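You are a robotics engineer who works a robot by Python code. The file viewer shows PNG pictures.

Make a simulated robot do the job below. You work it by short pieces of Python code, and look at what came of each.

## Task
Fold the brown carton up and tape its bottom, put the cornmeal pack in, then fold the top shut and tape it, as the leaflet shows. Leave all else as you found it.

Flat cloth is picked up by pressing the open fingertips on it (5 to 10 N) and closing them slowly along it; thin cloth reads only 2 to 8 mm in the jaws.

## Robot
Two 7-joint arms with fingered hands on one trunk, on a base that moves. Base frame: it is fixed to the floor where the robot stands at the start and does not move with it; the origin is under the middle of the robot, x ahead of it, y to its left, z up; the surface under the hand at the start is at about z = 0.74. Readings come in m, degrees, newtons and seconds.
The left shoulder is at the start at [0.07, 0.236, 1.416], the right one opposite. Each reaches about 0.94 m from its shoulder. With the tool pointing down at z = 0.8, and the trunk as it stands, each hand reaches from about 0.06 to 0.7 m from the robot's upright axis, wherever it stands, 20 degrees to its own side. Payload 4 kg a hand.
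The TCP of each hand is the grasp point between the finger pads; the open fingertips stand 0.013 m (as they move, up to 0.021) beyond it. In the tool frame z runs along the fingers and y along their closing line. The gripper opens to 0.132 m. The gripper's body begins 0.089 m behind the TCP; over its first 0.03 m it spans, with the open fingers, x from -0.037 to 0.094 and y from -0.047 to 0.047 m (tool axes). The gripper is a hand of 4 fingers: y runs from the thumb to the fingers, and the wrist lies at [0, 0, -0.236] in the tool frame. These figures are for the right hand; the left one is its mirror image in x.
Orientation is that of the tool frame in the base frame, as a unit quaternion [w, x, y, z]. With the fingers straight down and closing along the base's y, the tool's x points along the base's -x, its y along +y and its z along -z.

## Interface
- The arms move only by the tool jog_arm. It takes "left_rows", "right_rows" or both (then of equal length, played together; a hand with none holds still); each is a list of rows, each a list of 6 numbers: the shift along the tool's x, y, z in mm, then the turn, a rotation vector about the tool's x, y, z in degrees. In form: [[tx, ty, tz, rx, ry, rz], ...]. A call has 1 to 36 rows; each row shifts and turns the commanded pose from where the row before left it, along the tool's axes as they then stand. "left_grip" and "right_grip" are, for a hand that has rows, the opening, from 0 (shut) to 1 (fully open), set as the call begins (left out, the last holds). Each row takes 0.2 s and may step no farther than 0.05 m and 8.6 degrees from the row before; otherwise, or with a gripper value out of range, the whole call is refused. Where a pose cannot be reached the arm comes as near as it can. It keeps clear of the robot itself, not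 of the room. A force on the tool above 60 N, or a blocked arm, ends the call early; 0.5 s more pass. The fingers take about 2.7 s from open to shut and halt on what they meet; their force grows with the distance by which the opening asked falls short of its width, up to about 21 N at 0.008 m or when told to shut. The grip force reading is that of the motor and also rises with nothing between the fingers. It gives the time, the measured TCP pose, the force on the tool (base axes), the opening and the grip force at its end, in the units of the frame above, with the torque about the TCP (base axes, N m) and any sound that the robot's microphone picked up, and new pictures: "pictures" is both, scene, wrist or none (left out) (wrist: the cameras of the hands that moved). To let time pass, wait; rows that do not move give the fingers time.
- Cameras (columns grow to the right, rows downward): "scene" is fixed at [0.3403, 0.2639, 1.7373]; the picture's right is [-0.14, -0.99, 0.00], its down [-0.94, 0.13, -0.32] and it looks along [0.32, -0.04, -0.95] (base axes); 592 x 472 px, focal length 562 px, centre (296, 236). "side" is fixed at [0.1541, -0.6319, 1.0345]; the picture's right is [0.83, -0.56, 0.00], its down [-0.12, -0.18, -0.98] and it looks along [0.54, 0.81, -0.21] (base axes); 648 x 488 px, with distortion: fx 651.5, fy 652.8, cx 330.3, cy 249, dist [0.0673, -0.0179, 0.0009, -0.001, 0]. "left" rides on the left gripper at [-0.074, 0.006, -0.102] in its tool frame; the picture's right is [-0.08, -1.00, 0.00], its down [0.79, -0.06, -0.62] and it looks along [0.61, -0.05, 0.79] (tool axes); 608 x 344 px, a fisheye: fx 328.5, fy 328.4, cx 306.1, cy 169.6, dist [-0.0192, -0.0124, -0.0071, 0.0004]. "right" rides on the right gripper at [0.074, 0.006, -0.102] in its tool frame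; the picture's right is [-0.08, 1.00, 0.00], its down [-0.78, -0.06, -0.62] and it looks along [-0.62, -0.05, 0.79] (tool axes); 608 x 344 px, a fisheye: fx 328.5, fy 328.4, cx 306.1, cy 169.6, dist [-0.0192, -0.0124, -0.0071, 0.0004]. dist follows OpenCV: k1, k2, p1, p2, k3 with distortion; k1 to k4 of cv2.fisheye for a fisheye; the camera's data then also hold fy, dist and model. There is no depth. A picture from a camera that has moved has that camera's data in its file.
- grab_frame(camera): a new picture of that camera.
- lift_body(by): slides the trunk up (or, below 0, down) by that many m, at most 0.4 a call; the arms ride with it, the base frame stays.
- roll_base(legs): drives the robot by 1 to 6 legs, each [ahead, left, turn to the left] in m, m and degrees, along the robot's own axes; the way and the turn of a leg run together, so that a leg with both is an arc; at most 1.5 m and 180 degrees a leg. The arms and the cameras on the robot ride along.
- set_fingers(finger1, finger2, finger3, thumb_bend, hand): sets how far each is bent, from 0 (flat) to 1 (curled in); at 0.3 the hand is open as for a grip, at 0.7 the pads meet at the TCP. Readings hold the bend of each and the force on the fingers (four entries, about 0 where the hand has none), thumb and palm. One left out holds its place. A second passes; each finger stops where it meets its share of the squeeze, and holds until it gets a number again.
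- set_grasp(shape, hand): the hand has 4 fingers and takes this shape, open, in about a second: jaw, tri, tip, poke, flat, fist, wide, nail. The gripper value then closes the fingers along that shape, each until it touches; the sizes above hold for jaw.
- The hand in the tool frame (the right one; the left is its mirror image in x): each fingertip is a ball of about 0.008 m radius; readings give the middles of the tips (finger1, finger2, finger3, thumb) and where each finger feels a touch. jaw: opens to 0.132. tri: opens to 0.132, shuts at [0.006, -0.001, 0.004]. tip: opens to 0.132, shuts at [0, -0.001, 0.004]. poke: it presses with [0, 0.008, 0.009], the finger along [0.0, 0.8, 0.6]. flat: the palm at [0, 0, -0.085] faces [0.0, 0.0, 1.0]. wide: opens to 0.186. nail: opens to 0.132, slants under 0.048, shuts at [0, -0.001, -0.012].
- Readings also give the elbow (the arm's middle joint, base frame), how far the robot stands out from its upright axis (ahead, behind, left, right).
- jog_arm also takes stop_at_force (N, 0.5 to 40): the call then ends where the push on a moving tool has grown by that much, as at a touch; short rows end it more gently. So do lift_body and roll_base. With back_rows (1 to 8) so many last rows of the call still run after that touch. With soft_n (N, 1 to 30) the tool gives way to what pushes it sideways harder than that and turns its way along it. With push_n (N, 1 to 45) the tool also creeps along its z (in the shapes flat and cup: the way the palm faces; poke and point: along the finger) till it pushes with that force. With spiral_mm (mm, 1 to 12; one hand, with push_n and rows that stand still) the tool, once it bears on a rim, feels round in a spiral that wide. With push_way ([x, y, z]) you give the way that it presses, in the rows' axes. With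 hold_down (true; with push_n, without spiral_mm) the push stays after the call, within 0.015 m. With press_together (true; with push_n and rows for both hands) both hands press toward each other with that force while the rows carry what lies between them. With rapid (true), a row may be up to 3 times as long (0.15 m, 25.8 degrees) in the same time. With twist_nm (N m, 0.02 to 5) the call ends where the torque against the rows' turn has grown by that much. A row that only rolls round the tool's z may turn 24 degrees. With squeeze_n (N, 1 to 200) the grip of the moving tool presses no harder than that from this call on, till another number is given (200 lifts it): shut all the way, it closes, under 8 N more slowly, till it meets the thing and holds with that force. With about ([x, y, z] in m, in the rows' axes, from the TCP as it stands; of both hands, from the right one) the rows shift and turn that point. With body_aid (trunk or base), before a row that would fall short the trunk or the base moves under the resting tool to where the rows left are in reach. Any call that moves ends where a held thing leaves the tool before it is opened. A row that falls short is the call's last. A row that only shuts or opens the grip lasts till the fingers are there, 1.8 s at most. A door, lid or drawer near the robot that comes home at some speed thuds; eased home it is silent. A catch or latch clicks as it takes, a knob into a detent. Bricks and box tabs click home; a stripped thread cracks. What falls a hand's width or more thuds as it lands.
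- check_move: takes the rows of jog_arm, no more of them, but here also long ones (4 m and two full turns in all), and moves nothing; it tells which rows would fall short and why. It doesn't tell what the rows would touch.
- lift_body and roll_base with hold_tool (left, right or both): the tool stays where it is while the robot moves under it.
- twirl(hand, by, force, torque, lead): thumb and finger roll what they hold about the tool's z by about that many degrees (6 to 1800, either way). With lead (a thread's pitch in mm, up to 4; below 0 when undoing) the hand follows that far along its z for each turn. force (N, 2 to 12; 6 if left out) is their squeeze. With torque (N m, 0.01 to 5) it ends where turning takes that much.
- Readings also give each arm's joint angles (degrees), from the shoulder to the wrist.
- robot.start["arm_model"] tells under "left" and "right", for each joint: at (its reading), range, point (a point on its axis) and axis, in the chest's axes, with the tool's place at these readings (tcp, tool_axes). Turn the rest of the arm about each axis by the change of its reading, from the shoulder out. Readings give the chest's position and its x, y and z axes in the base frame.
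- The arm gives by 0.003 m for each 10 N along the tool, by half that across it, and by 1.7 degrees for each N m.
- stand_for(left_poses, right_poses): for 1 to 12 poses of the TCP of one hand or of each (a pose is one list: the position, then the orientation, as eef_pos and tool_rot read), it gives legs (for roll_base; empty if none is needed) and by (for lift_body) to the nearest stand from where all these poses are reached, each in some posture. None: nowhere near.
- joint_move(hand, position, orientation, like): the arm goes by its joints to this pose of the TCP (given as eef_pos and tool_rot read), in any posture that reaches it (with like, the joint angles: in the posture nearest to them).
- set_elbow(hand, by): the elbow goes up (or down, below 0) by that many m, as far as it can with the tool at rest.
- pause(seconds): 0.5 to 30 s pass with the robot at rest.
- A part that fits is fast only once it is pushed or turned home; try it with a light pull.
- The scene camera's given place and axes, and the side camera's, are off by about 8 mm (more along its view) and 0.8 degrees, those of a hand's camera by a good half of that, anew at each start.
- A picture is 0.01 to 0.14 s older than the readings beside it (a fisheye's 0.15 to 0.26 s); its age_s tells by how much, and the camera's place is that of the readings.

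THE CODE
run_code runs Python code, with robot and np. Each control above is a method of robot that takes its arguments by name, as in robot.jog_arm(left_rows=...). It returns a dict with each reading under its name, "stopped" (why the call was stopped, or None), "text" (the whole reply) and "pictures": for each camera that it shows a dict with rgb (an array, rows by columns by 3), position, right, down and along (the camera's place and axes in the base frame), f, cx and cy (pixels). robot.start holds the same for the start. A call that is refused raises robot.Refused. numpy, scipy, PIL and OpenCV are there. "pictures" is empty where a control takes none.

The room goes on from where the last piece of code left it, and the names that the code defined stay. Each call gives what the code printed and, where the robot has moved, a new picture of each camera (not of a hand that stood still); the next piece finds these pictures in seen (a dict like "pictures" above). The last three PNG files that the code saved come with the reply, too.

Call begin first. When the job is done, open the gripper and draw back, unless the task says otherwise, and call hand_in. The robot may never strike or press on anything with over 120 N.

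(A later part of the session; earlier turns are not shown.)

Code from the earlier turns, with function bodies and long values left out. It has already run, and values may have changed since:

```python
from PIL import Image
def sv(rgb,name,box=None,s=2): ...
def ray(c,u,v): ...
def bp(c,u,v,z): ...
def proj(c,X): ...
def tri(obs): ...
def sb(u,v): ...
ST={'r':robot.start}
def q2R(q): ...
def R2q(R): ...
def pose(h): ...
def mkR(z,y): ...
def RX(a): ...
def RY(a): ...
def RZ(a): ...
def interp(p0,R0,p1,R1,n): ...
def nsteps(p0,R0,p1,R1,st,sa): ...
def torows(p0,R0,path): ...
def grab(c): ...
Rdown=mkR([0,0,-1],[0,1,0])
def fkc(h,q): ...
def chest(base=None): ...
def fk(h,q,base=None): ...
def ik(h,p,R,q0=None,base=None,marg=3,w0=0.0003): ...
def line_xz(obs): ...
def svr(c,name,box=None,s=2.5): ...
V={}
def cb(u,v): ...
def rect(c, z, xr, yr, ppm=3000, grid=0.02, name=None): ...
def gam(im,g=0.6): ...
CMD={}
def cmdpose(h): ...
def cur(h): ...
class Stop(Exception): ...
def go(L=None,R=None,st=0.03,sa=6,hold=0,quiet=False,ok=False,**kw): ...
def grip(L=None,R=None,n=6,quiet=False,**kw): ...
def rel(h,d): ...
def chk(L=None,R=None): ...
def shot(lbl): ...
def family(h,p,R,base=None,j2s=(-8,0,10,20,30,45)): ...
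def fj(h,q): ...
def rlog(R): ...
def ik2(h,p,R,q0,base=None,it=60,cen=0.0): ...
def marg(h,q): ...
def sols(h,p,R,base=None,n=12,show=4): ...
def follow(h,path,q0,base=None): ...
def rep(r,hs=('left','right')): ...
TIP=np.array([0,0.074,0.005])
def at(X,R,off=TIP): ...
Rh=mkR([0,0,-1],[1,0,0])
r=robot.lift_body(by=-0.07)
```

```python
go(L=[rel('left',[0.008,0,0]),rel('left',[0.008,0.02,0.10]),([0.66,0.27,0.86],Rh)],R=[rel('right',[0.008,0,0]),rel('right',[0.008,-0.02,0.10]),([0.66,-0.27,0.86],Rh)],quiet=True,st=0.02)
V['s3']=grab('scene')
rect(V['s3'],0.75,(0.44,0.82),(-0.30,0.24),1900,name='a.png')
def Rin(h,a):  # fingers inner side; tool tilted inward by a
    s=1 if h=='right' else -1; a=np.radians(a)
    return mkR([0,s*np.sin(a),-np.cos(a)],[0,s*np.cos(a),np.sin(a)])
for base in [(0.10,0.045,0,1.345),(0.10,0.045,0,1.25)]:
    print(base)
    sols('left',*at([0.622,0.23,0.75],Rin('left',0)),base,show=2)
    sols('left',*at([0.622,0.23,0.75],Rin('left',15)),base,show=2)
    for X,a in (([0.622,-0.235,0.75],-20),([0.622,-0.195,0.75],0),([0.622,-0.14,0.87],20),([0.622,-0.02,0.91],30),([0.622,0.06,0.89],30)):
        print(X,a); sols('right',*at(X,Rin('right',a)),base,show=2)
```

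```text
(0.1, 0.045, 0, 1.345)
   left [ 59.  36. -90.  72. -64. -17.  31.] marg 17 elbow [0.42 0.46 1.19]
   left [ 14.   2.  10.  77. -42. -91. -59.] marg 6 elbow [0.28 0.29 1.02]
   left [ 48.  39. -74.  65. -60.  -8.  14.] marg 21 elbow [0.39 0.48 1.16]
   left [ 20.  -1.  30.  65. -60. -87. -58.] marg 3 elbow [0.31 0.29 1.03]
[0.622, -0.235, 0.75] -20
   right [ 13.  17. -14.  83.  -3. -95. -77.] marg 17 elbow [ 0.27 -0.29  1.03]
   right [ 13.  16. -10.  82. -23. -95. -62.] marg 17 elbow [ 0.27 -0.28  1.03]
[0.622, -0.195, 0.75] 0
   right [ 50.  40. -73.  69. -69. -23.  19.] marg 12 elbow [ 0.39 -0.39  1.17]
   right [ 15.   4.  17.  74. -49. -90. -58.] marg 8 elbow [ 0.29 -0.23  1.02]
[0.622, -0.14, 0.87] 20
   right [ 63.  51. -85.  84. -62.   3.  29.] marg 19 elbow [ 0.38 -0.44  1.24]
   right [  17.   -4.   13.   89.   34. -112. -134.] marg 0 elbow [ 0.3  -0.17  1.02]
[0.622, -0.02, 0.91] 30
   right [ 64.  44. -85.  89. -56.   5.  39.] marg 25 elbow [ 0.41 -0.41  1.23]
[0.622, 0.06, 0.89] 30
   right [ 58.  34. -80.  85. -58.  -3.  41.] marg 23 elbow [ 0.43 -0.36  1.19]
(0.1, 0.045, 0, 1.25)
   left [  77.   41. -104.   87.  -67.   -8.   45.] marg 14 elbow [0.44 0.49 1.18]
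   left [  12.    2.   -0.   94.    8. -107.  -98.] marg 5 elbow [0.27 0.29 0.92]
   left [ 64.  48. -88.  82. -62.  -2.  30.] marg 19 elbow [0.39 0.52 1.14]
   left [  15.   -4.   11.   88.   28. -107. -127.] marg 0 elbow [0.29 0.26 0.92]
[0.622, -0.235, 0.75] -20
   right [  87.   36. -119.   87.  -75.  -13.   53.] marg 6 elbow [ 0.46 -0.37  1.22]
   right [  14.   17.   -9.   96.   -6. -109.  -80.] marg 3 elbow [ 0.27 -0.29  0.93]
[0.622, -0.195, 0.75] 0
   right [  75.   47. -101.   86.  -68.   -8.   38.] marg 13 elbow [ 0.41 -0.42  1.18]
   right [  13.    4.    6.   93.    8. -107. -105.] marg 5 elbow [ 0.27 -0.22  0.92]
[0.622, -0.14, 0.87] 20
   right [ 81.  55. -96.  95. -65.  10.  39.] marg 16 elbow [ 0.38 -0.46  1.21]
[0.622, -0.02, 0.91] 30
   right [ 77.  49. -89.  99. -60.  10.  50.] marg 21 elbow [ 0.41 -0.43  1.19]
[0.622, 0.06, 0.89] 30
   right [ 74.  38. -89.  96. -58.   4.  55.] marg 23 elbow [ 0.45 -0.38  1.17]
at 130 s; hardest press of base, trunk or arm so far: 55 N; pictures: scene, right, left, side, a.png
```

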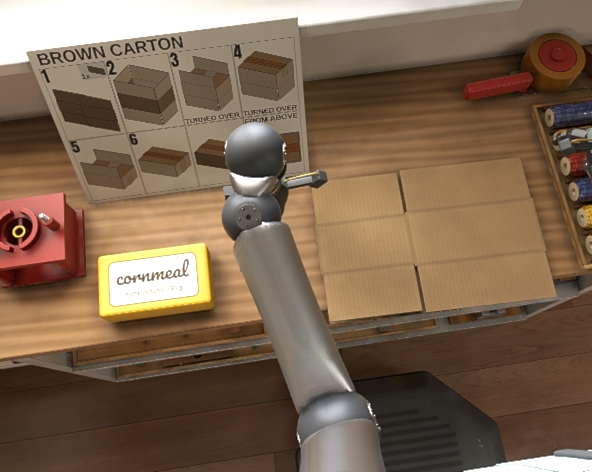

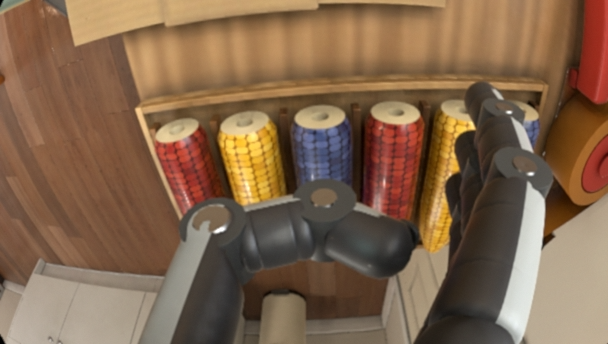

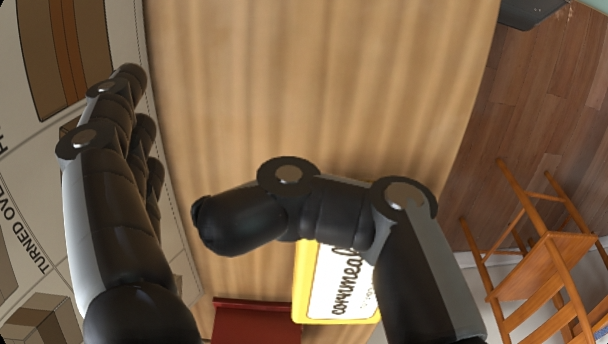

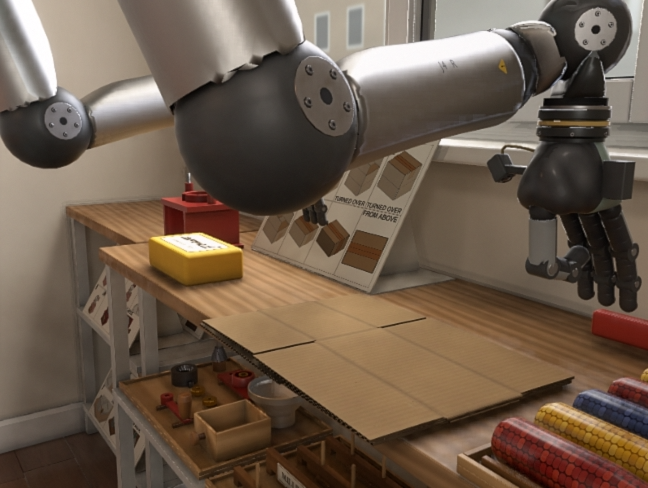

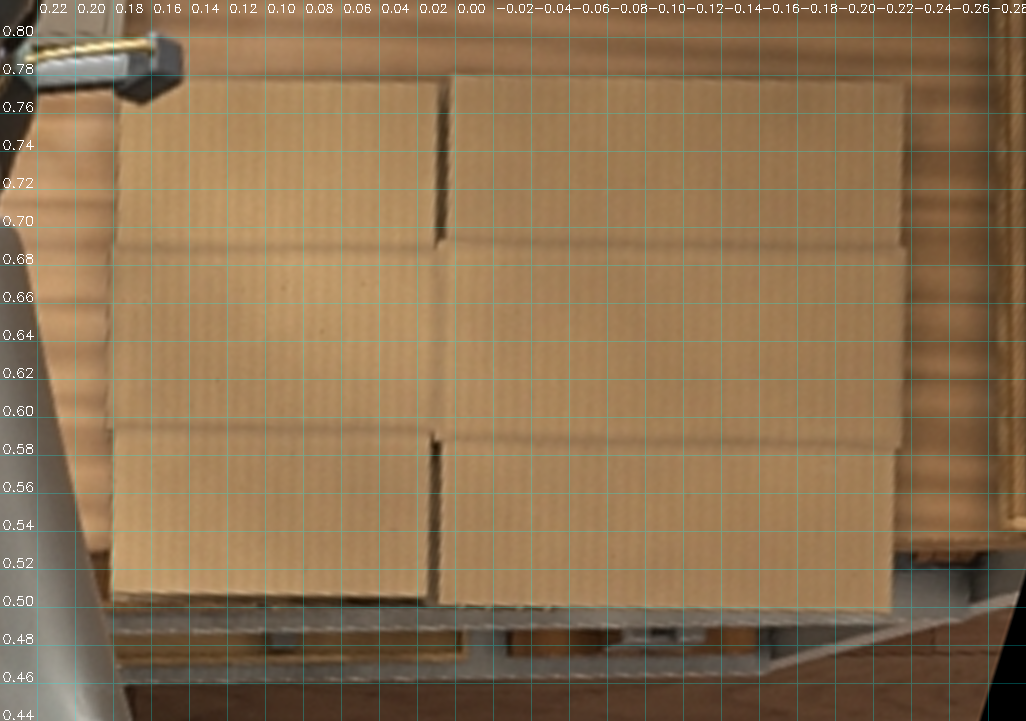

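```python
r=robot.roll_base(legs=[[-0.2,0.03,0]]); ST['r']=r
r=robot.lift_body(by=0.07); ST['r']=r; CMD.clear(); print(r['robot x, y, heading'],r['chest position'])
def jm(h,q):
    p,R,_=fk(h,np.array(q,float))
    r=robot.joint_move(hand=h,position=[float(x) for x in p],orientation=R2q(R),like=[float(x) for x in q]); CMD[h]=None
    return rep(r,[h])
b=(0.10,0.045,0,1.345)
qL,e=ik2('left',*at([0.622,0.25,0.86],Rin('left',15)),[55,42,-80,70,-60,-8,20],b,cen=0.2); print(qL,e)
qR,e=ik2('right',*at([0.622,-0.22,0.86],Rin('right',10)),[55,42,-80,70,-60,-8,20],b,cen=0.2); print(qR,e)
jm('left',qL); jm('right',qR)
```

```text
[-0.0489, 0.0428, 0.0] [-0.0441, 0.0431, 1.4144]
[ 67.2164  50.8383 -91.0138  83.7108 -62.0674   1.0533  30.1347] 2.738471306846554e-05
[ 70.3072  53.8186 -93.769   82.2358 -64.4589   0.2097  26.8621] 3.261880846900635e-05
L p [0.4761 0.3227 0.914 ] z [-0.   -0.26 -0.97] y [ 0.   -0.97  0.26] F [0.0, 0.2, -0.2] T [-0.05, -0.01, -0.02] w 0.0575 ff [0.1, 0.0, 0.0, 0.0, 0.0, 0.0] j [65, 51, -87, 84, -64, -1, 30]
R p [ 0.4782 -0.2955  0.9225] z [ 0.    0.17 -0.99] y [0.   0.99 0.17] F [0.3, 0.4, -0.6] T [0.01, 0.0, 0.01] w 0.058 ff [0.0, 0.0, 0.0, 0.0, 0.1, 0.0] j [68, 55, -89, 84, -66, -2, 26]
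at 141 s; hardest press of base, trunk or arm so far: 55 N; pictures: scene, right, left, side
```

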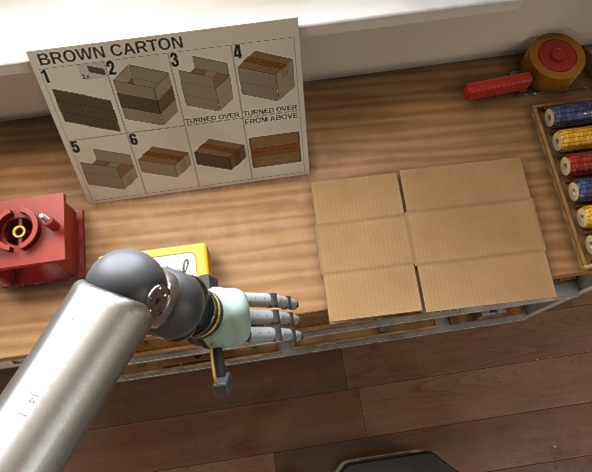

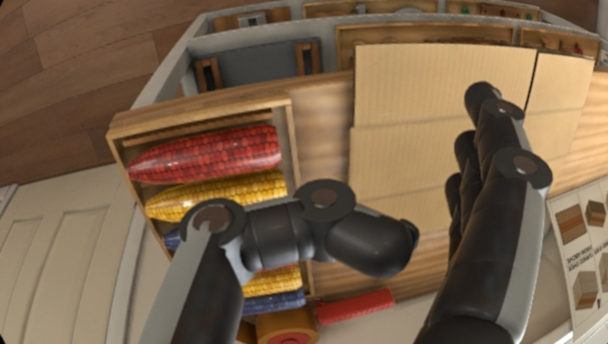

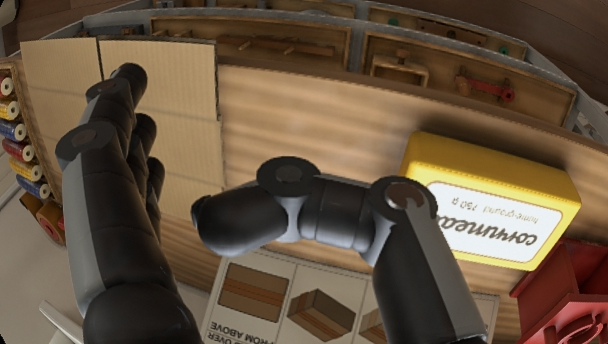

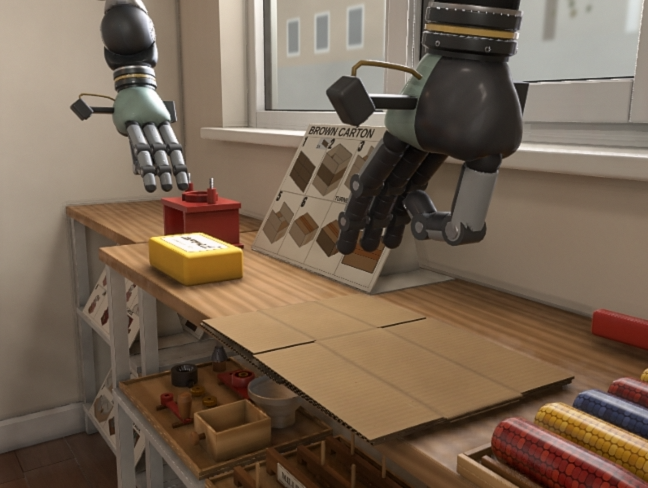

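```python
r=robot.roll_base(legs=[[0.15,0,0]]); ST['r']=r
r=robot.lift_body(by=-0.04); ST['r']=r; CMD.clear(); print(r['robot x, y, heading'],r['chest position'])
V['c3']=grab('right'); V['c4']=grab('left')
a=rect(V['c3'],0.75,(0.52,0.78),(-0.30,-0.10),2500); b=rect(V['c4'],0.745,(0.52,0.78),(0.08,0.28),2500)
Image.fromarray(np.hstack([b,a])).save('a.png')
Ra=Rin('right',-18)
chk(R=[at([0.623,-0.248,0.80],Ra),at([0.623,-0.248,0.75],Ra),at([0.623,-0.195,0.75],Ra)])
```

```text
[0.0976, 0.0443, 0.0] [0.1051, 0.0439, 1.3742]
every row is in reach
at 145 s; hardest press of base, trunk or arm so far: 55 N; pictures: scene, right, left, side, a.png
```

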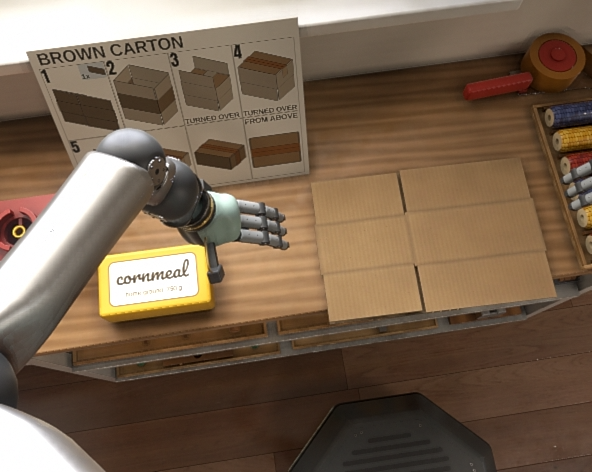

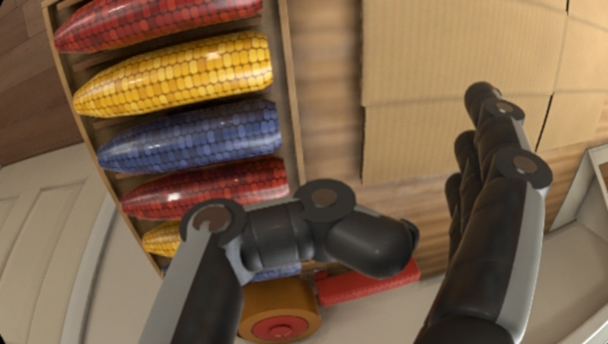

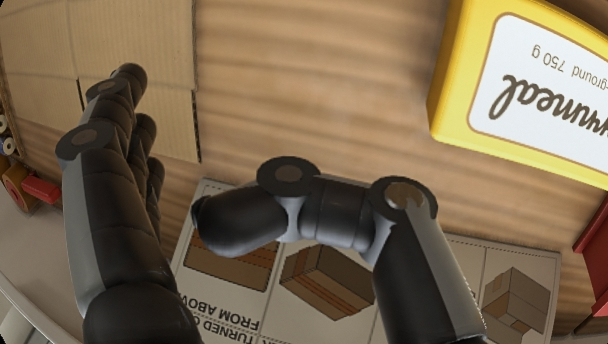

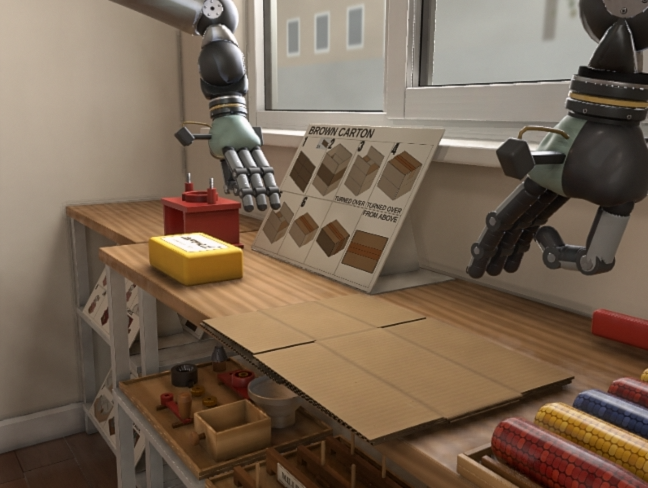

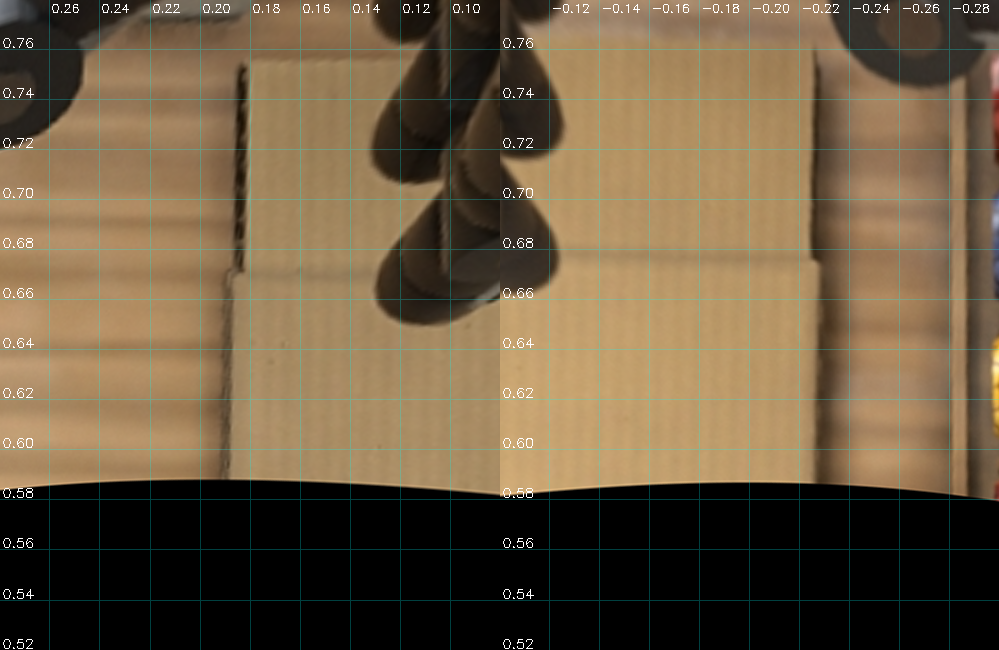

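```python
RaL=Rin('left',8)
go(L=at([0.623,0.239,0.79],RaL),R=at([0.623,-0.246,0.79],Ra),quiet=True,st=0.02)
go(L=at([0.623,0.239,0.7495],RaL),R=at([0.623,-0.246,0.7495],Ra),st=0.004,stop_at_force=3)
go(R=at([0.623,-0.205,0.7495],Ra),st=0.005,stop_at_force=3)
```

```text
L p [0.6229 0.3139 0.7439] z [-0.   -0.14 -0.99] y [ 0.   -0.99  0.14] F [-0.2, 0.3, -0.5] T [-0.03, -0.02, -0.02] w 0.0575 ff [0.0, 0.0, 0.0, 0.1, 0.0, 0.1] j [56, 38, -92, 67, -54, -7, 24]
R p [ 0.6242 -0.3177  0.7767] z [-0.01 -0.31 -0.95] y [ 0.    0.95 -0.31] F [0.2, 0.0, -0.1] T [-0.03, 0.03, -0.01] w 0.058 ff [0.1, 0.1, 0.0, 0.0, 0.1, 0.0] j [63, 35, -100, 67, -68, -26, 34]
R p [ 0.6233 -0.274   0.7781] z [-0.01 -0.31 -0.95] y [ 0.    0.95 -0.31] F [-0.6, 0.1, -0.5] T [-0.01, 0.0, -0.01] w 0.0578 ff [0.1, 0.1, 0.1, 0.0, 0.0, 0.0] j [62, 31, -99, 68, -71, -27, 39]
at 151 s; hardest press of base, trunk or arm so far: 55 N; pictures: scene, right, left, side
```

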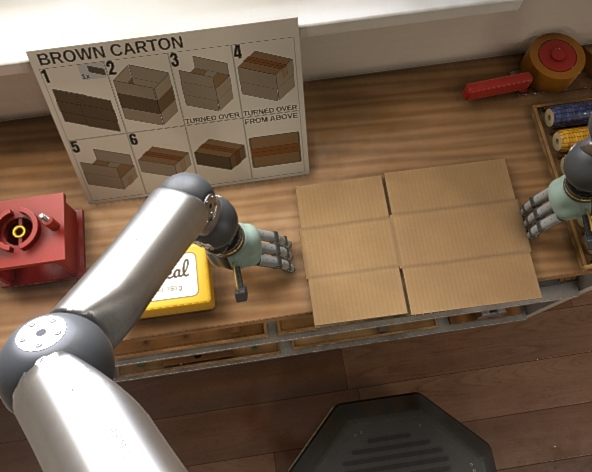

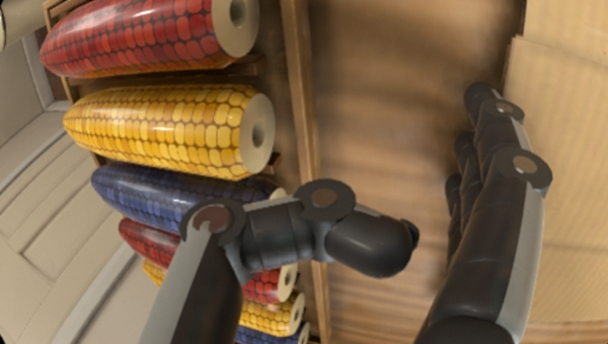

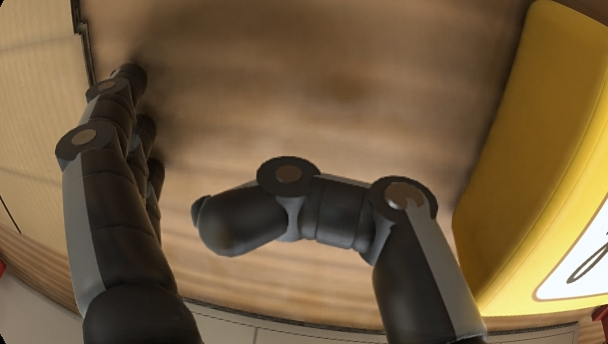

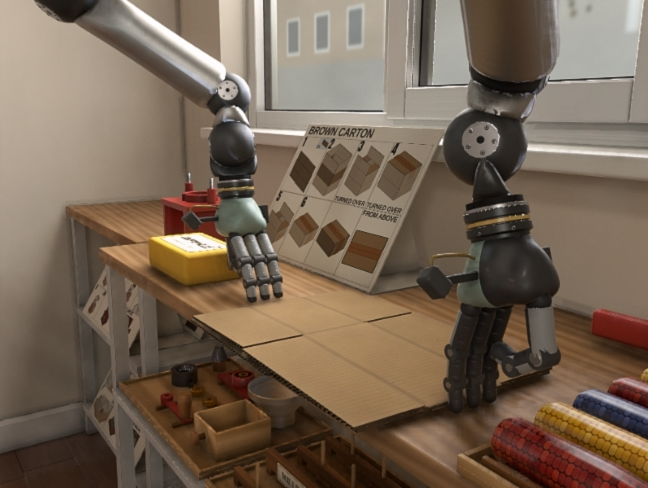

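```python
Ra=Rin('right',-8)
go(R=at([0.623,-0.200,0.749],Ra),st=0.005,sa=3,quiet=True)
r=go(R=at([0.623,-0.175,0.749],Ra),st=0.002,stop_at_force=4,ok=True,quiet=True); rep(r)
def tipw(h,i=1):
    p,R=pose(h); return p+R@np.array(ST['r'][h+'_fingertips'][i])
print(tipw('left'),tipw('right'))
print([k for k in r.keys()])
```

```text
L p [0.6232 0.316  0.7452] z [-0.   -0.14 -0.99] y [ 0.   -0.99  0.14] F [0.1, 0.7, 0.7] T [-0.04, 0.01, 0.0] w 0.057 ff [0.6, 0.4, 0.4, 0.1, 0.0, 0.1] j [56, 39, -92, 67, -54, -7, 24]
R p [ 0.6231 -0.2538  0.764 ] z [ 0.   -0.14 -0.99] y [-0.    0.99 -0.14] F [0.3, -1.5, 0.0] T [-0.1, 0.01, 0.0] w 0.0576 ff [0.3, 0.4, 0.6, 0.1, 0.1, 0.0] j [61, 35, -98, 70, -63, -21, 34]
  > stopped in row 13 (right hand): the force on the tool changed by as much as was asked; the commanded pose now lies on the row's line, as far along as the tool got
[0.6238 0.2432 0.7508] [ 0.6228 -0.1819  0.7478]
['stopped', 'text', 'time', 'left_eef_pos', 'left_tool_rot', 'left_ft_force', 'left_torque', 'left_grip_width', 'left_grip_force', 'left_shape', 'left_bend', 'left_finger forces', 'left_fingertips', 'left_touch', 'left_joint angles', 'left_elbow', 'right_eef_pos', 'right_tool_rot', 'right_ft_force', 'right_torque', 'right_grip_width', 'right_grip_force', 'right_shape', 'right_bend', 'right_finger forces', 'right_fingertips', 'right_touch', 'right_joint angles', 'right_elbow', "right joints allow a turn about the tool's z of", 'trunk travel left (down, up)', 'robot x, y, heading', 'stands out', 'chest position', 'chest axes', 'hardest press of base, trunk or arm so far', 'stops so far', 'stopped in row 13 (right hand)', 'pictures']
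at 156 s; hardest press of base, trunk or arm so far: 55 N; pictures: scene, right, side
```

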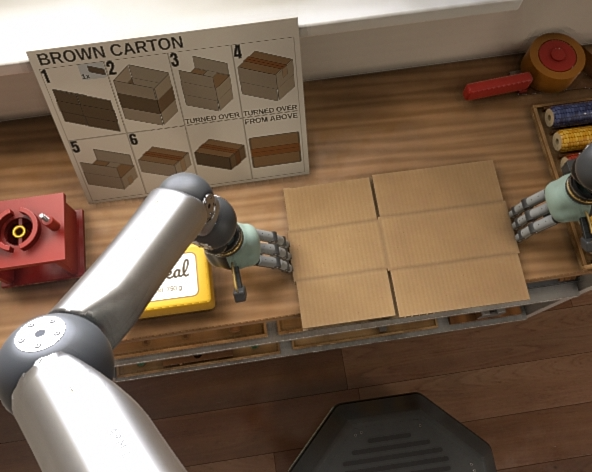

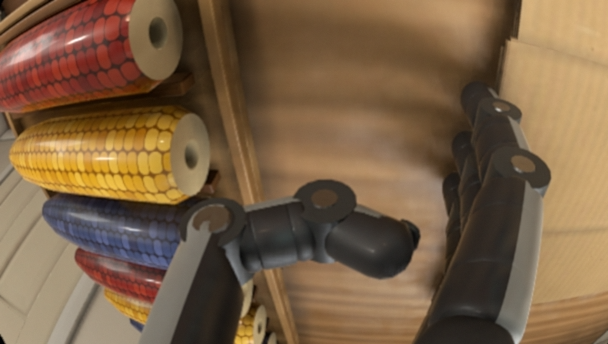

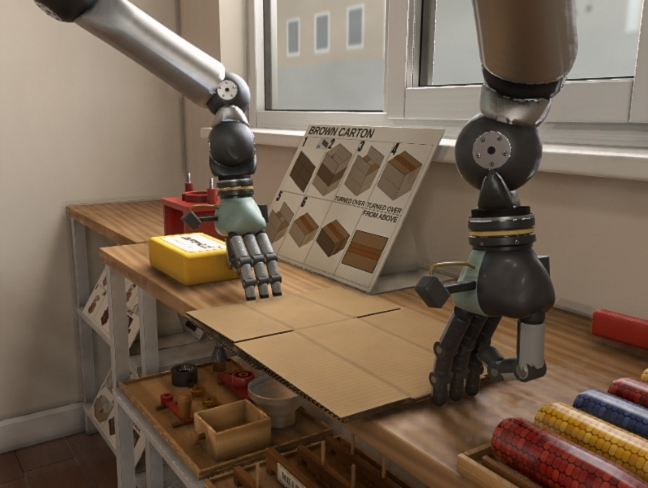

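```python
def brief(r=None):
    r=r or ST['r']
    for h in ('left','right'):
        print(h[0].upper(),'tip',tipw(h).round(4),'F',r[h+'_ft_force'],'ff',r[h+'_finger forces'][:5],end=' | ')
    print()
Ra=Rin('right',-4)
for y,z in ((-0.175,0.7495),(-0.172,0.7495),(-0.171,0.756),(-0.170,0.764),(-0.168,0.772)):
    r=go(R=at([0.623,y,z],Ra),st=0.003,hold=3,quiet=True); brief()
    if abs(r['right_ft_force'][1])>14: break
print(r.get('right_touch'),r.get('left_touch'))
```

```text
L tip [0.6219 0.2436 0.7493] F [-0.4, 4.2, 0.7] ff [1.5, 1.1, 1.4, 0.0, 0.1] | R tip [ 0.6223 -0.1809  0.7498] F [0.1, -4.5, 0.1] ff [1.4, 1.4, 1.7, 0.1, 0.0] | 
L tip [0.6219 0.2441 0.7495] F [-1.6, 5.4, 0.3] ff [1.8, 1.5, 1.7, 0.0, 0.1] | R tip [ 0.6235 -0.1796  0.7498] F [1.0, -6.6, -0.4] ff [1.9, 1.9, 2.3, 0.0, 0.0] | 
L tip [0.6246 0.2467 0.7513] F [0.6, 6.1, 2.4] ff [1.9, 1.6, 1.9, 0.1, 0.0] | R tip [ 0.6227 -0.1781  0.7535] F [0.5, -5.9, 0.1] ff [2.2, 2.1, 1.9, 0.0, 0.1] | 
L tip [0.6246 0.2468 0.7514] F [-0.3, 7.1, 1.2] ff [2.0, 1.8, 2.2, 0.0, 0.0] | R tip [ 0.6231 -0.1782  0.7622] F [-0.3, -6.7, -0.5] ff [2.0, 1.8, 1.9, 0.1, 0.0] | 
L tip [0.6247 0.247  0.7514] F [-0.5, 6.5, 1.3] ff [2.1, 1.9, 2.4, 0.0, 0.0] | R tip [ 0.6229 -0.1772  0.7692] F [0.6, -7.2, 0.1] ff [2.4, 2.3, 2.1, 0.1, 0.0] | 
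[[0.024, 0.0774, 0.0076], [0.0002, 0.0773, 0.0074], [-0.0228, 0.0777, 0.007], None] [[-0.0274, 0.0779, 0.0113], [-0.0048, 0.0786, 0.0114], [0.0182, 0.0783, 0.0115], None]
at 161 s; hardest press of base, trunk or arm so far: 55 N; pictures: scene, right, side
```

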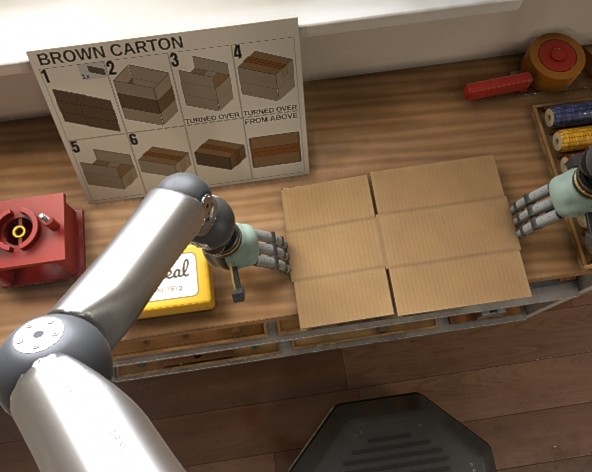

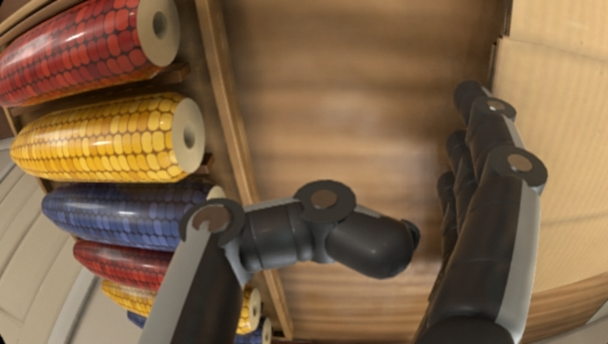

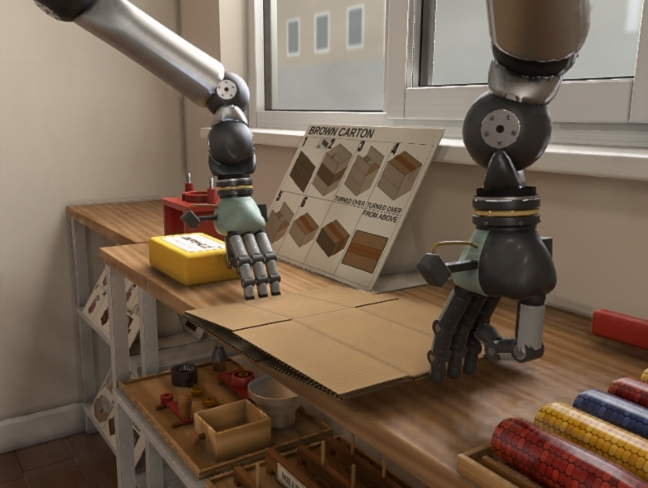

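```python
go(L=rel('left',[0,0,-0.004]),st=0.002,hold=2,quiet=True); brief()
By,Bz=0.002,0.745
def arc(th,rad,a): 
    return at([0.623,By-rad*np.cos(np.radians(th)),Bz+rad*np.sin(np.radians(th))],Rin('right',a))
for th in (13,17,22,28):
    r=go(R=arc(th,0.172,-2),st=0.004,hold=2,quiet=True); brief(); print(r.get('right_touch',[0,0])[1],r.get('left_touch',[0,0])[1])
    if abs(r['right_ft_force'][1])>14: break
```

```text
L tip [0.6231 0.2477 0.7477] F [-0.2, 7.3, 5.4] ff [3.7, 2.6, 2.8, 0.0, 0.1] | R tip [ 0.6229 -0.1772  0.7693] F [-0.2, -7.5, 0.0] ff [2.4, 2.2, 2.3, 0.0, 0.0] | 
L tip [0.6232 0.2479 0.7476] F [-0.9, 7.5, 4.8] ff [3.3, 2.6, 3.0, 0.1, 0.0] | R tip [ 0.6245 -0.1737  0.783 ] F [-0.7, -8.6, 0.2] ff [2.7, 2.5, 2.4, 0.1, 0.0] | 
[-0.0002, 0.0765, 0.0081] [0.0006, 0.0777, 0.0089]
L tip [0.6233 0.2482 0.7476] F [-0.7, 7.2, 4.4] ff [3.8, 2.8, 2.9, 0.0, 0.0] | R tip [ 0.6233 -0.1701  0.7931] F [0.8, -8.3, -0.3] ff [2.7, 2.5, 2.7, 0.0, 0.1] | 
[-0.0004, 0.0759, 0.0082] [0.0004, 0.0779, 0.0083]
L tip [0.6234 0.2482 0.7475] F [-1.1, 7.4, 4.1] ff [3.7, 2.7, 2.7, 0.0, 0.0] | R tip [ 0.6226 -0.1663  0.8081] F [-0.1, -5.9, 0.7] ff [1.8, 1.8, 2.0, 0.0, 0.0] | 
[-0.0002, 0.077, 0.0096] [-0.0007, 0.0786, 0.0083]
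L tip [0.6239 0.2475 0.7476] F [-1.1, 7.6, 4.4] ff [4.1, 2.9, 2.9, 0.0, 0.0] | R tip [ 0.6228 -0.1581  0.8238] F [-0.4, -7.5, 1.5] ff [2.6, 2.8, 3.1, 0.0, 0.0] | 
[-0.0002, 0.0765, 0.0085] [-0.0001, 0.0767, 0.0083]
at 168 s; hardest press of base, trunk or arm so far: 55 N; pictures: scene, right, left, side
```

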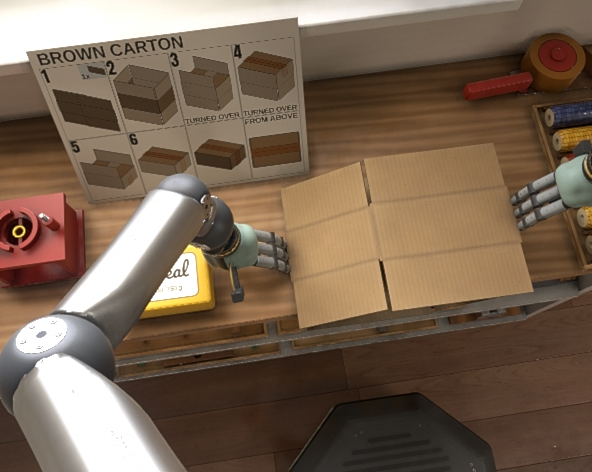

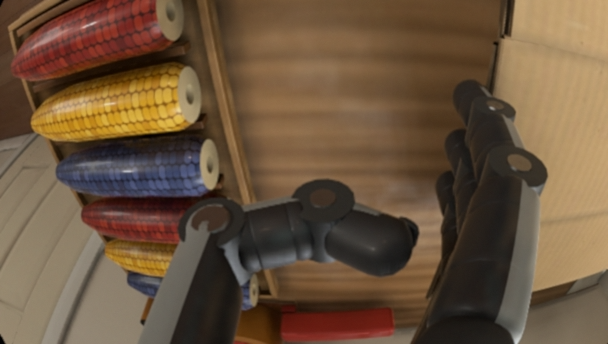

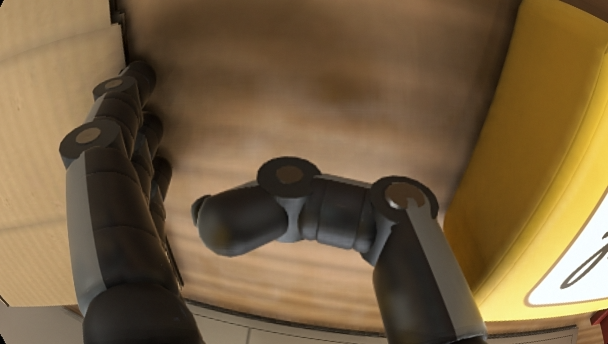

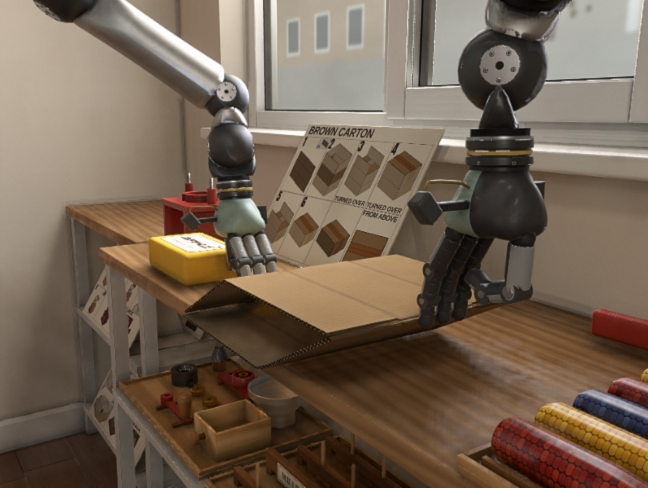

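```python
for th,rad,a in ((35,0.172,0),(43,0.171,3),(51,0.169,7),(60,0.166,12),(70,0.162,16)):
    r=go(R=arc(th,rad,a),st=0.005,hold=2,quiet=True); brief(); print(r.get('right_touch',[0,0])[1],r.get('left_touch',[0,0])[1])
    if np.linalg.norm(r['right_ft_force'])>14: break
```

```text
L tip [0.624  0.2477 0.7476] F [-0.7, 8.3, 4.3] ff [4.3, 3.2, 3.4, 0.0, 0.0] | R tip [ 0.6231 -0.1472  0.8431] F [0.2, -8.5, 3.8] ff [3.3, 2.6, 2.4, 0.0, 0.0] | 
[-0.0005, 0.0772, 0.009] [0.0005, 0.0778, 0.0083]
L tip [0.6238 0.2478 0.7468] F [-1.8, 5.2, 3.1] ff [2.6, 1.9, 2.4, 0.0, 0.0] | R tip [ 0.6236 -0.1259  0.861 ] F [0.5, -3.2, 0.4] ff [0.9, 1.0, 1.0, 0.0, 0.0] | 
[0.0001, 0.0787, -0.0024] [0.0, 0.0749, 0.0099]
L tip [0.6237 0.2451 0.746 ] F [0.2, 2.2, 1.3] ff [1.9, 1.2, 1.5, 0.1, 0.0] | R tip [ 0.6237 -0.1064  0.8773] F [0.2, -1.8, 1.0] ff [0.7, 0.7, 0.5, 0.0, 0.0] | 
[0.0, 0.0774, -0.0126] [0.0006, 0.075, 0.0119]
L tip [0.623  0.2449 0.7465] F [-0.2, 4.0, 3.1] ff [2.1, 1.3, 1.4, 0.0, 0.1] | R tip [ 0.6212 -0.0806  0.8893] F [-0.1, -1.3, 1.8] ff [0.4, 0.5, 0.6, 0.1, 0.1] | 
[0.0003, 0.0776, -0.0139] [-0.0001, 0.0745, 0.0101]
R p [ 0.6227 -0.1342  0.8814] z [ 0.01  0.25 -0.97] y [-0.    0.97  0.25] F [0.5, -1.6, 0.1] T [0.06, -0.02, -0.01] w 0.0571 ff [0.1, 0.3, 0.4, 0.0, 0.0, 0.0] j [65, 43, -86, 90, -66, -8, 42]
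  > stopped in row 6 (right hand): the held thing left the tool; the commanded pose is now the measured one
Traceback (most recent call last):
  File "code34", line 3, in <module>
    r=go(R=arc(th,rad,a),st=0.005,hold=2,quiet=True); brief(); print(r.get('right_touch',[0,0])[1],r.get('left_touch',[0,0])[1])
  File "code14", line 42, in go
    if bad and not ok: raise Stop()
                       ^^^^^^^^^^^^
Stop
at 175 s; hardest press of base, trunk or arm so far: 55 N; pictures: scene, right, side
```

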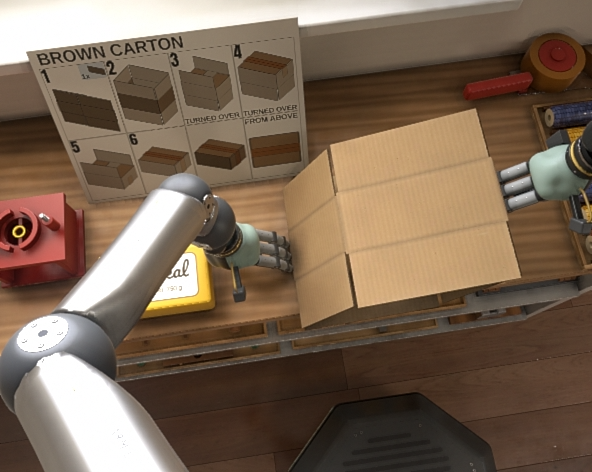

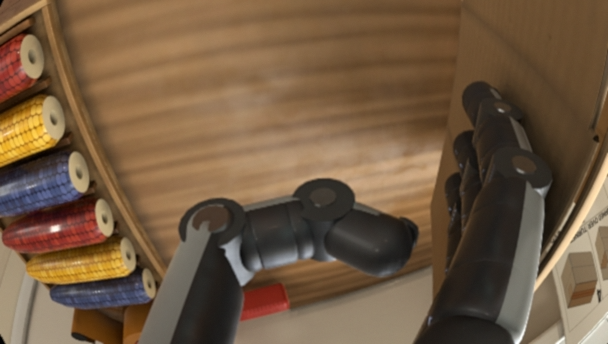

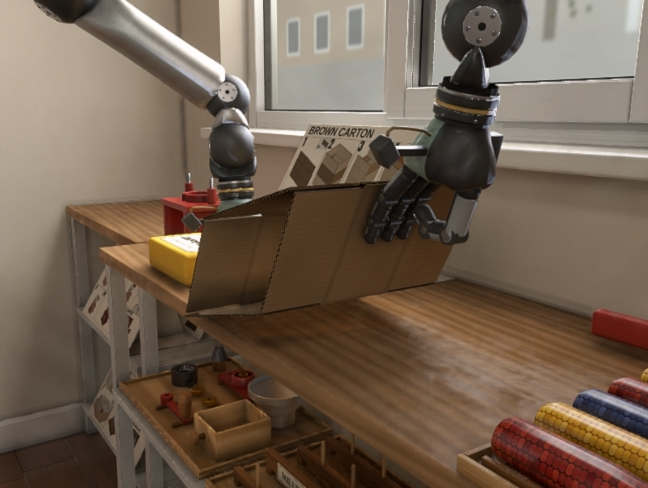

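```python
def bpx(c,u,v,x):
    o,d=ray(c,u,v); return o+d*(x-o[0])/d[0]
sd=seen['side']; sc=seen['scene']
svr(sd,'a.png',(150,150,500,350),4)
for n,(a,b) in {'A':((188,312),(303,328)),'T':((205,219),(357,306)),'P':((296,192),(520,278))}.items():
    print(n,tri([(sd,*a),(sc,*b)]))
print(bpx(sd,263,312,0.49),bpx(sd,188,312,0.49),bpx(sd,296,192,0.49),bpx(sd,205,219,0.49))
brief()
```

```text
A (array([0.4952, 0.2318, 0.744 ]), [0.0088, 0.0088])
T (array([0.4931, 0.1514, 0.8923]), [0.0088, 0.0088])
P (array([ 0.4919, -0.0785,  0.953 ]), [0.0073, 0.0073])
[0.49   0.0087 0.8023] [0.49   0.2425 0.7399] [ 0.49   -0.0684  0.9494] [0.49   0.1661 0.8882]
L tip [0.6251 0.2429 0.7491] F [0.3, 0.3, -0.1] ff [0.7, 0.1, 0.4, 0.1, 0.1] | R tip [ 0.6228 -0.0623  0.895 ] F [0.5, -1.6, 0.1] ff [0.1, 0.3, 0.4, 0.0, 0.0] |
at 175 s; hardest press of base, trunk or arm so far: 55 N; pictures: a.png
```

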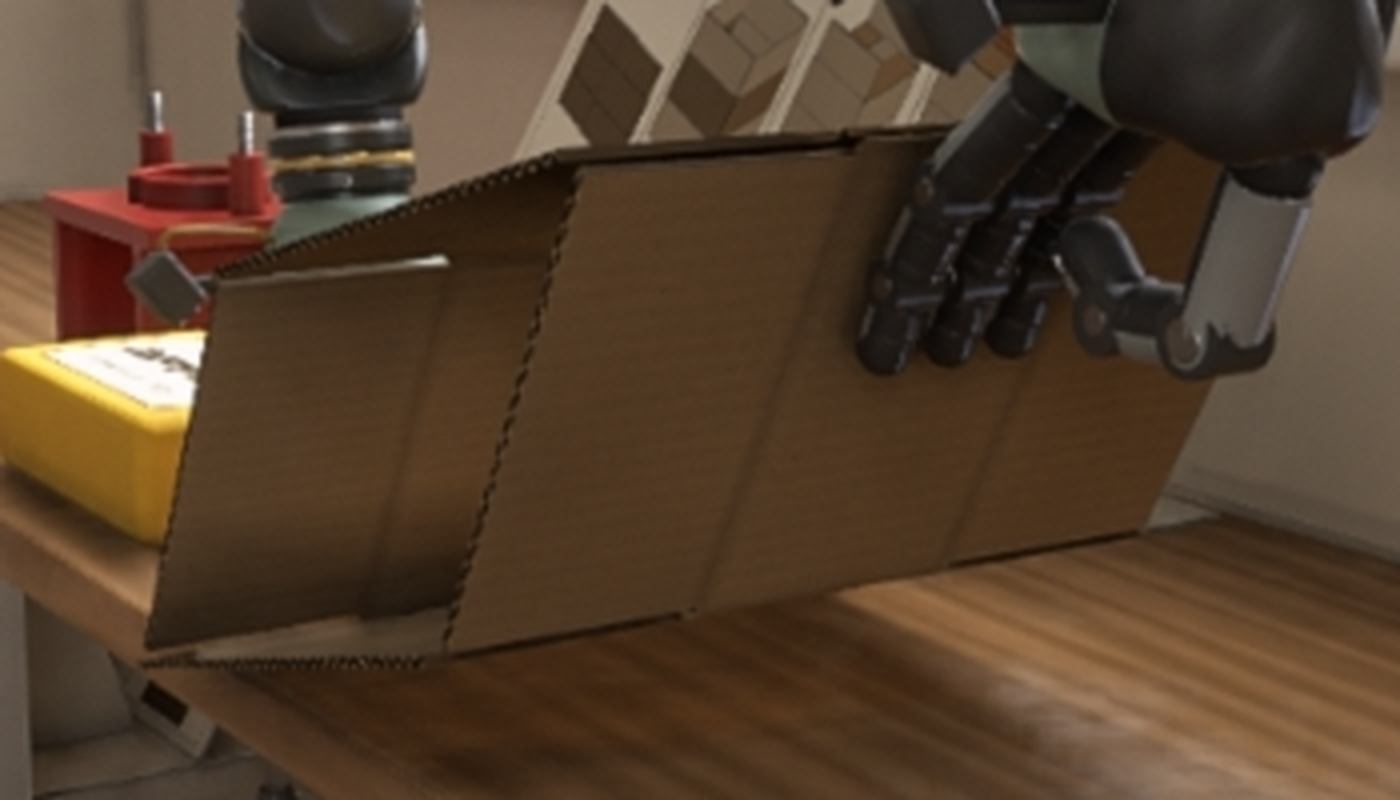

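```python
CMD.clear()
go(R=[at([0.623,-0.11,0.86],Rin('right',5)),at([0.623,-0.16,0.84],Rin('right',0))],st=0.006,quiet=True,ok=True); brief()
go(R=at([0.623,-0.17,0.92],Rin('right',10)),st=0.015,quiet=True)
ST['r']=robot.set_fingers(finger1=0,finger2=0,finger3=0,thumb_bend=0,hand='right'); ST['r']=robot.pause(seconds=3)
print(ST['r']['right_fingertips'])
sd=grab('side'); svr(sd,'a.png',(150,100,650,400),3)
```

```text
L tip [0.6252 0.2431 0.7489] F [-1.3, 0.6, 0.3] ff [0.3, 0.1, 0.2, 0.1, 0.0] | R tip [ 0.623  -0.0738  0.8869] F [-0.8, -0.6, -0.5] ff [0.2, 0.3, 0.0, 0.0, 0.0] | 
[[0.0237, 0.1036, -0.0129], [-0.0001, 0.1029, -0.013], [-0.0228, 0.104, -0.0132], [-0.0005, -0.0935, -0.0075]]
at 183 s; hardest press of base, trunk or arm so far: 55 N; pictures: scene, right, side, a.png
```

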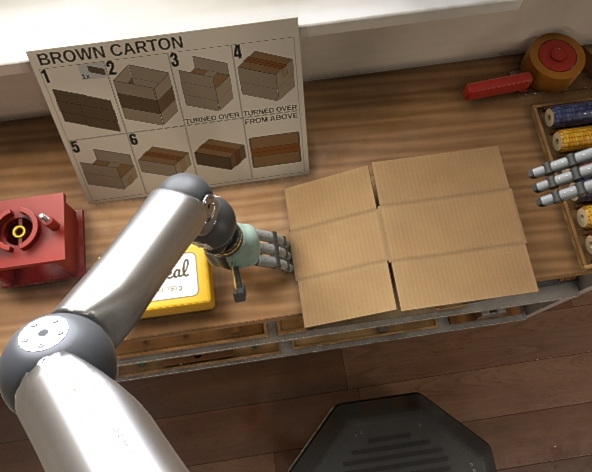

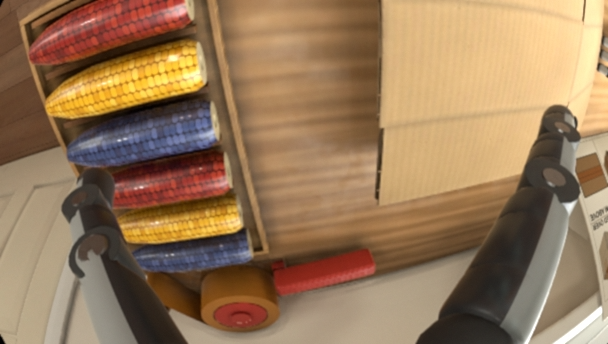

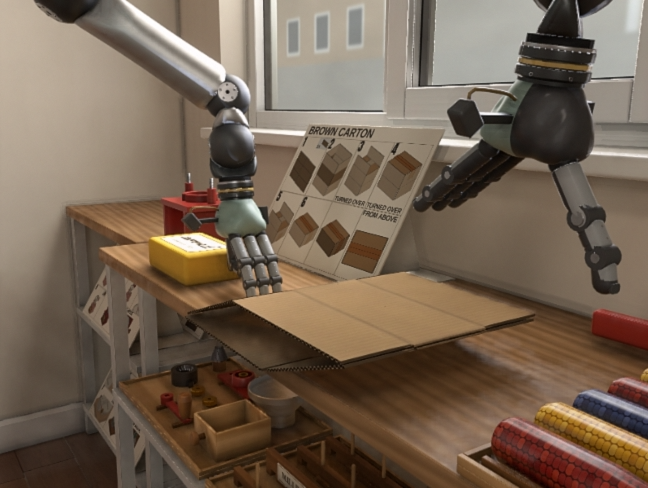

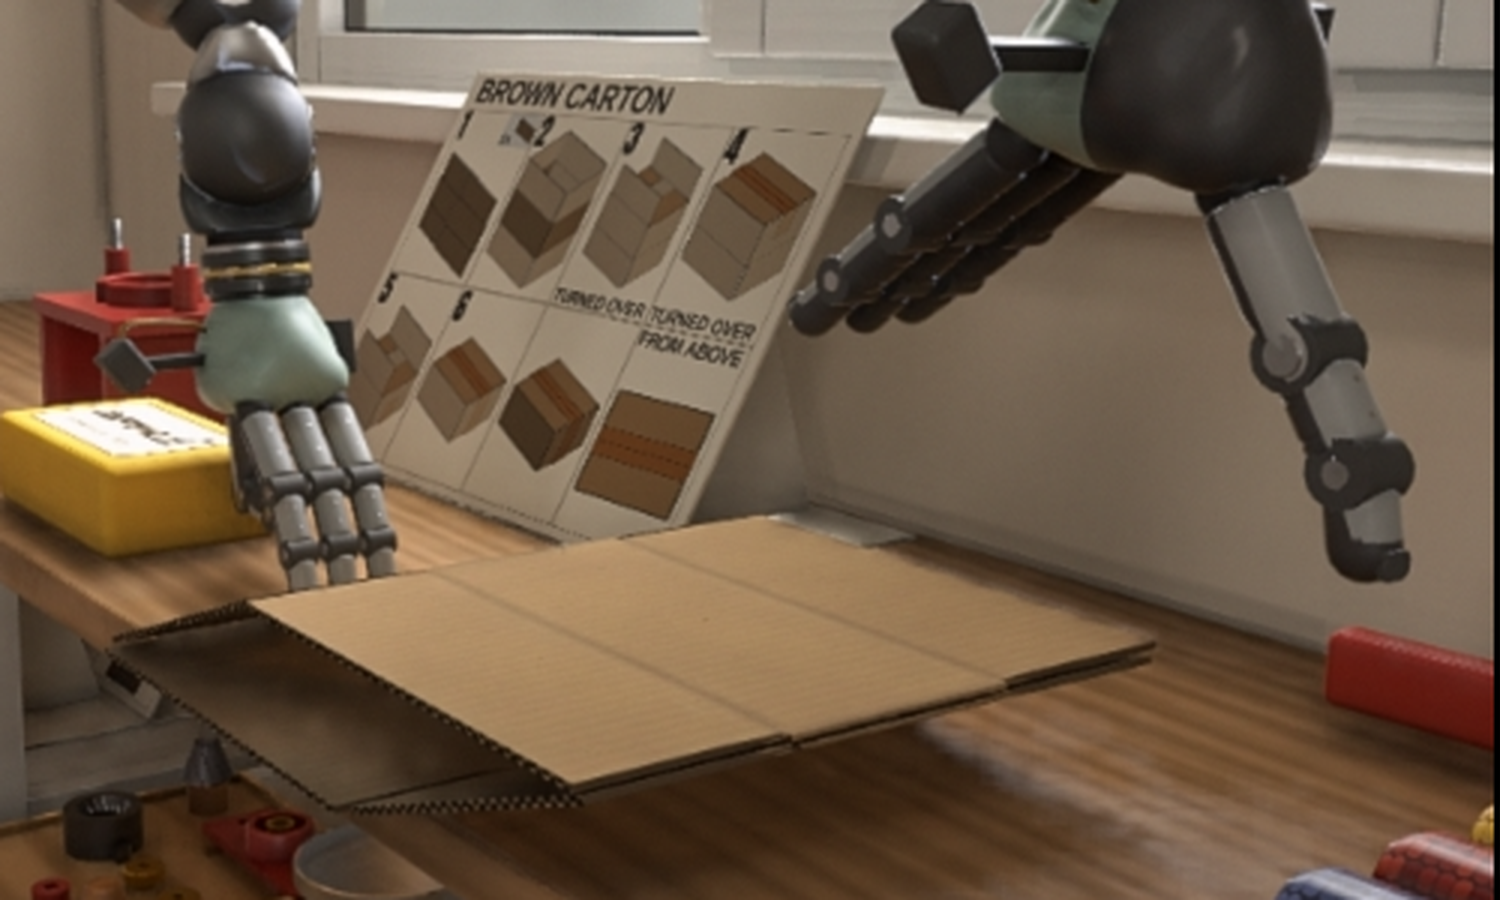

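```python
sc=grab('scene')
print(tri([(sd,150+575/3,100+790/3),(sc,537,292)]),tri([(sd,150+1154/3,100+648/3),(sc,499,146)]), bpx(sd,150+335/3,100+808/3,0.492))
TH=np.array([0,-0.066,-0.034])
def cp(th,a,rad=0.17,By=-0.004,Bz=0.745): return at([0.623,By-rad*np.cos(np.radians(th)),Bz+rad*np.sin(np.radians(th))],Rin('right',a),TH)
Ra=Rin('right',25)
CMD['right']=None
go(R=[at([0.623,-0.19,0.87],Ra,TH),at([0.623,-0.19,0.80],Ra,TH)],st=0.015,quiet=True)
r=go(R=at([0.623,-0.15,0.803],Ra,TH),st=0.002,stop_at_force=4,ok=True); brief(); print(r.get('right_touch'))
p,R=pose('right'); print(p+R@TH)
```

```text
(array([ 0.4914, -0.1654,  0.8026]), [0.0106, 0.0106]) (array([ 0.7675, -0.1658,  0.8023]), [0.0143, 0.0143]) [0.492  0.0189 0.7282]
R p [ 0.6234 -0.0899  0.7981] z [-0.    0.42 -0.91] y [-0.    0.91  0.42] F [0.1, -2.4, 1.3] T [0.01, -0.02, -0.01] w 0.1844 ff [0.0, 0.1, 0.1, 0.0, 2.4, 0.0] j [55, 37, -85, 76, -52, -1, 30]
  > stopped in row 16 (right hand): the force on the tool changed by as much as was asked; the commanded pose now lies on the row's line, as far along as the tool got
L tip [0.6249 0.2438 0.7484] F [0.0, 2.2, 0.1] ff [0.8, 0.6, 0.9, 0.0, 0.0] | R tip [ 0.6231 -0.002   0.8531] F [0.1, -2.4, 1.3] ff [0.0, 0.1, 0.1, 0.0, 2.4] | 
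[None, None, None, [-0.0002, -0.0623, -0.0377]]
[ 0.6237 -0.1641  0.8013]
at 190 s; hardest press of base, trunk or arm so far: 55 N; pictures: scene, right, side
```

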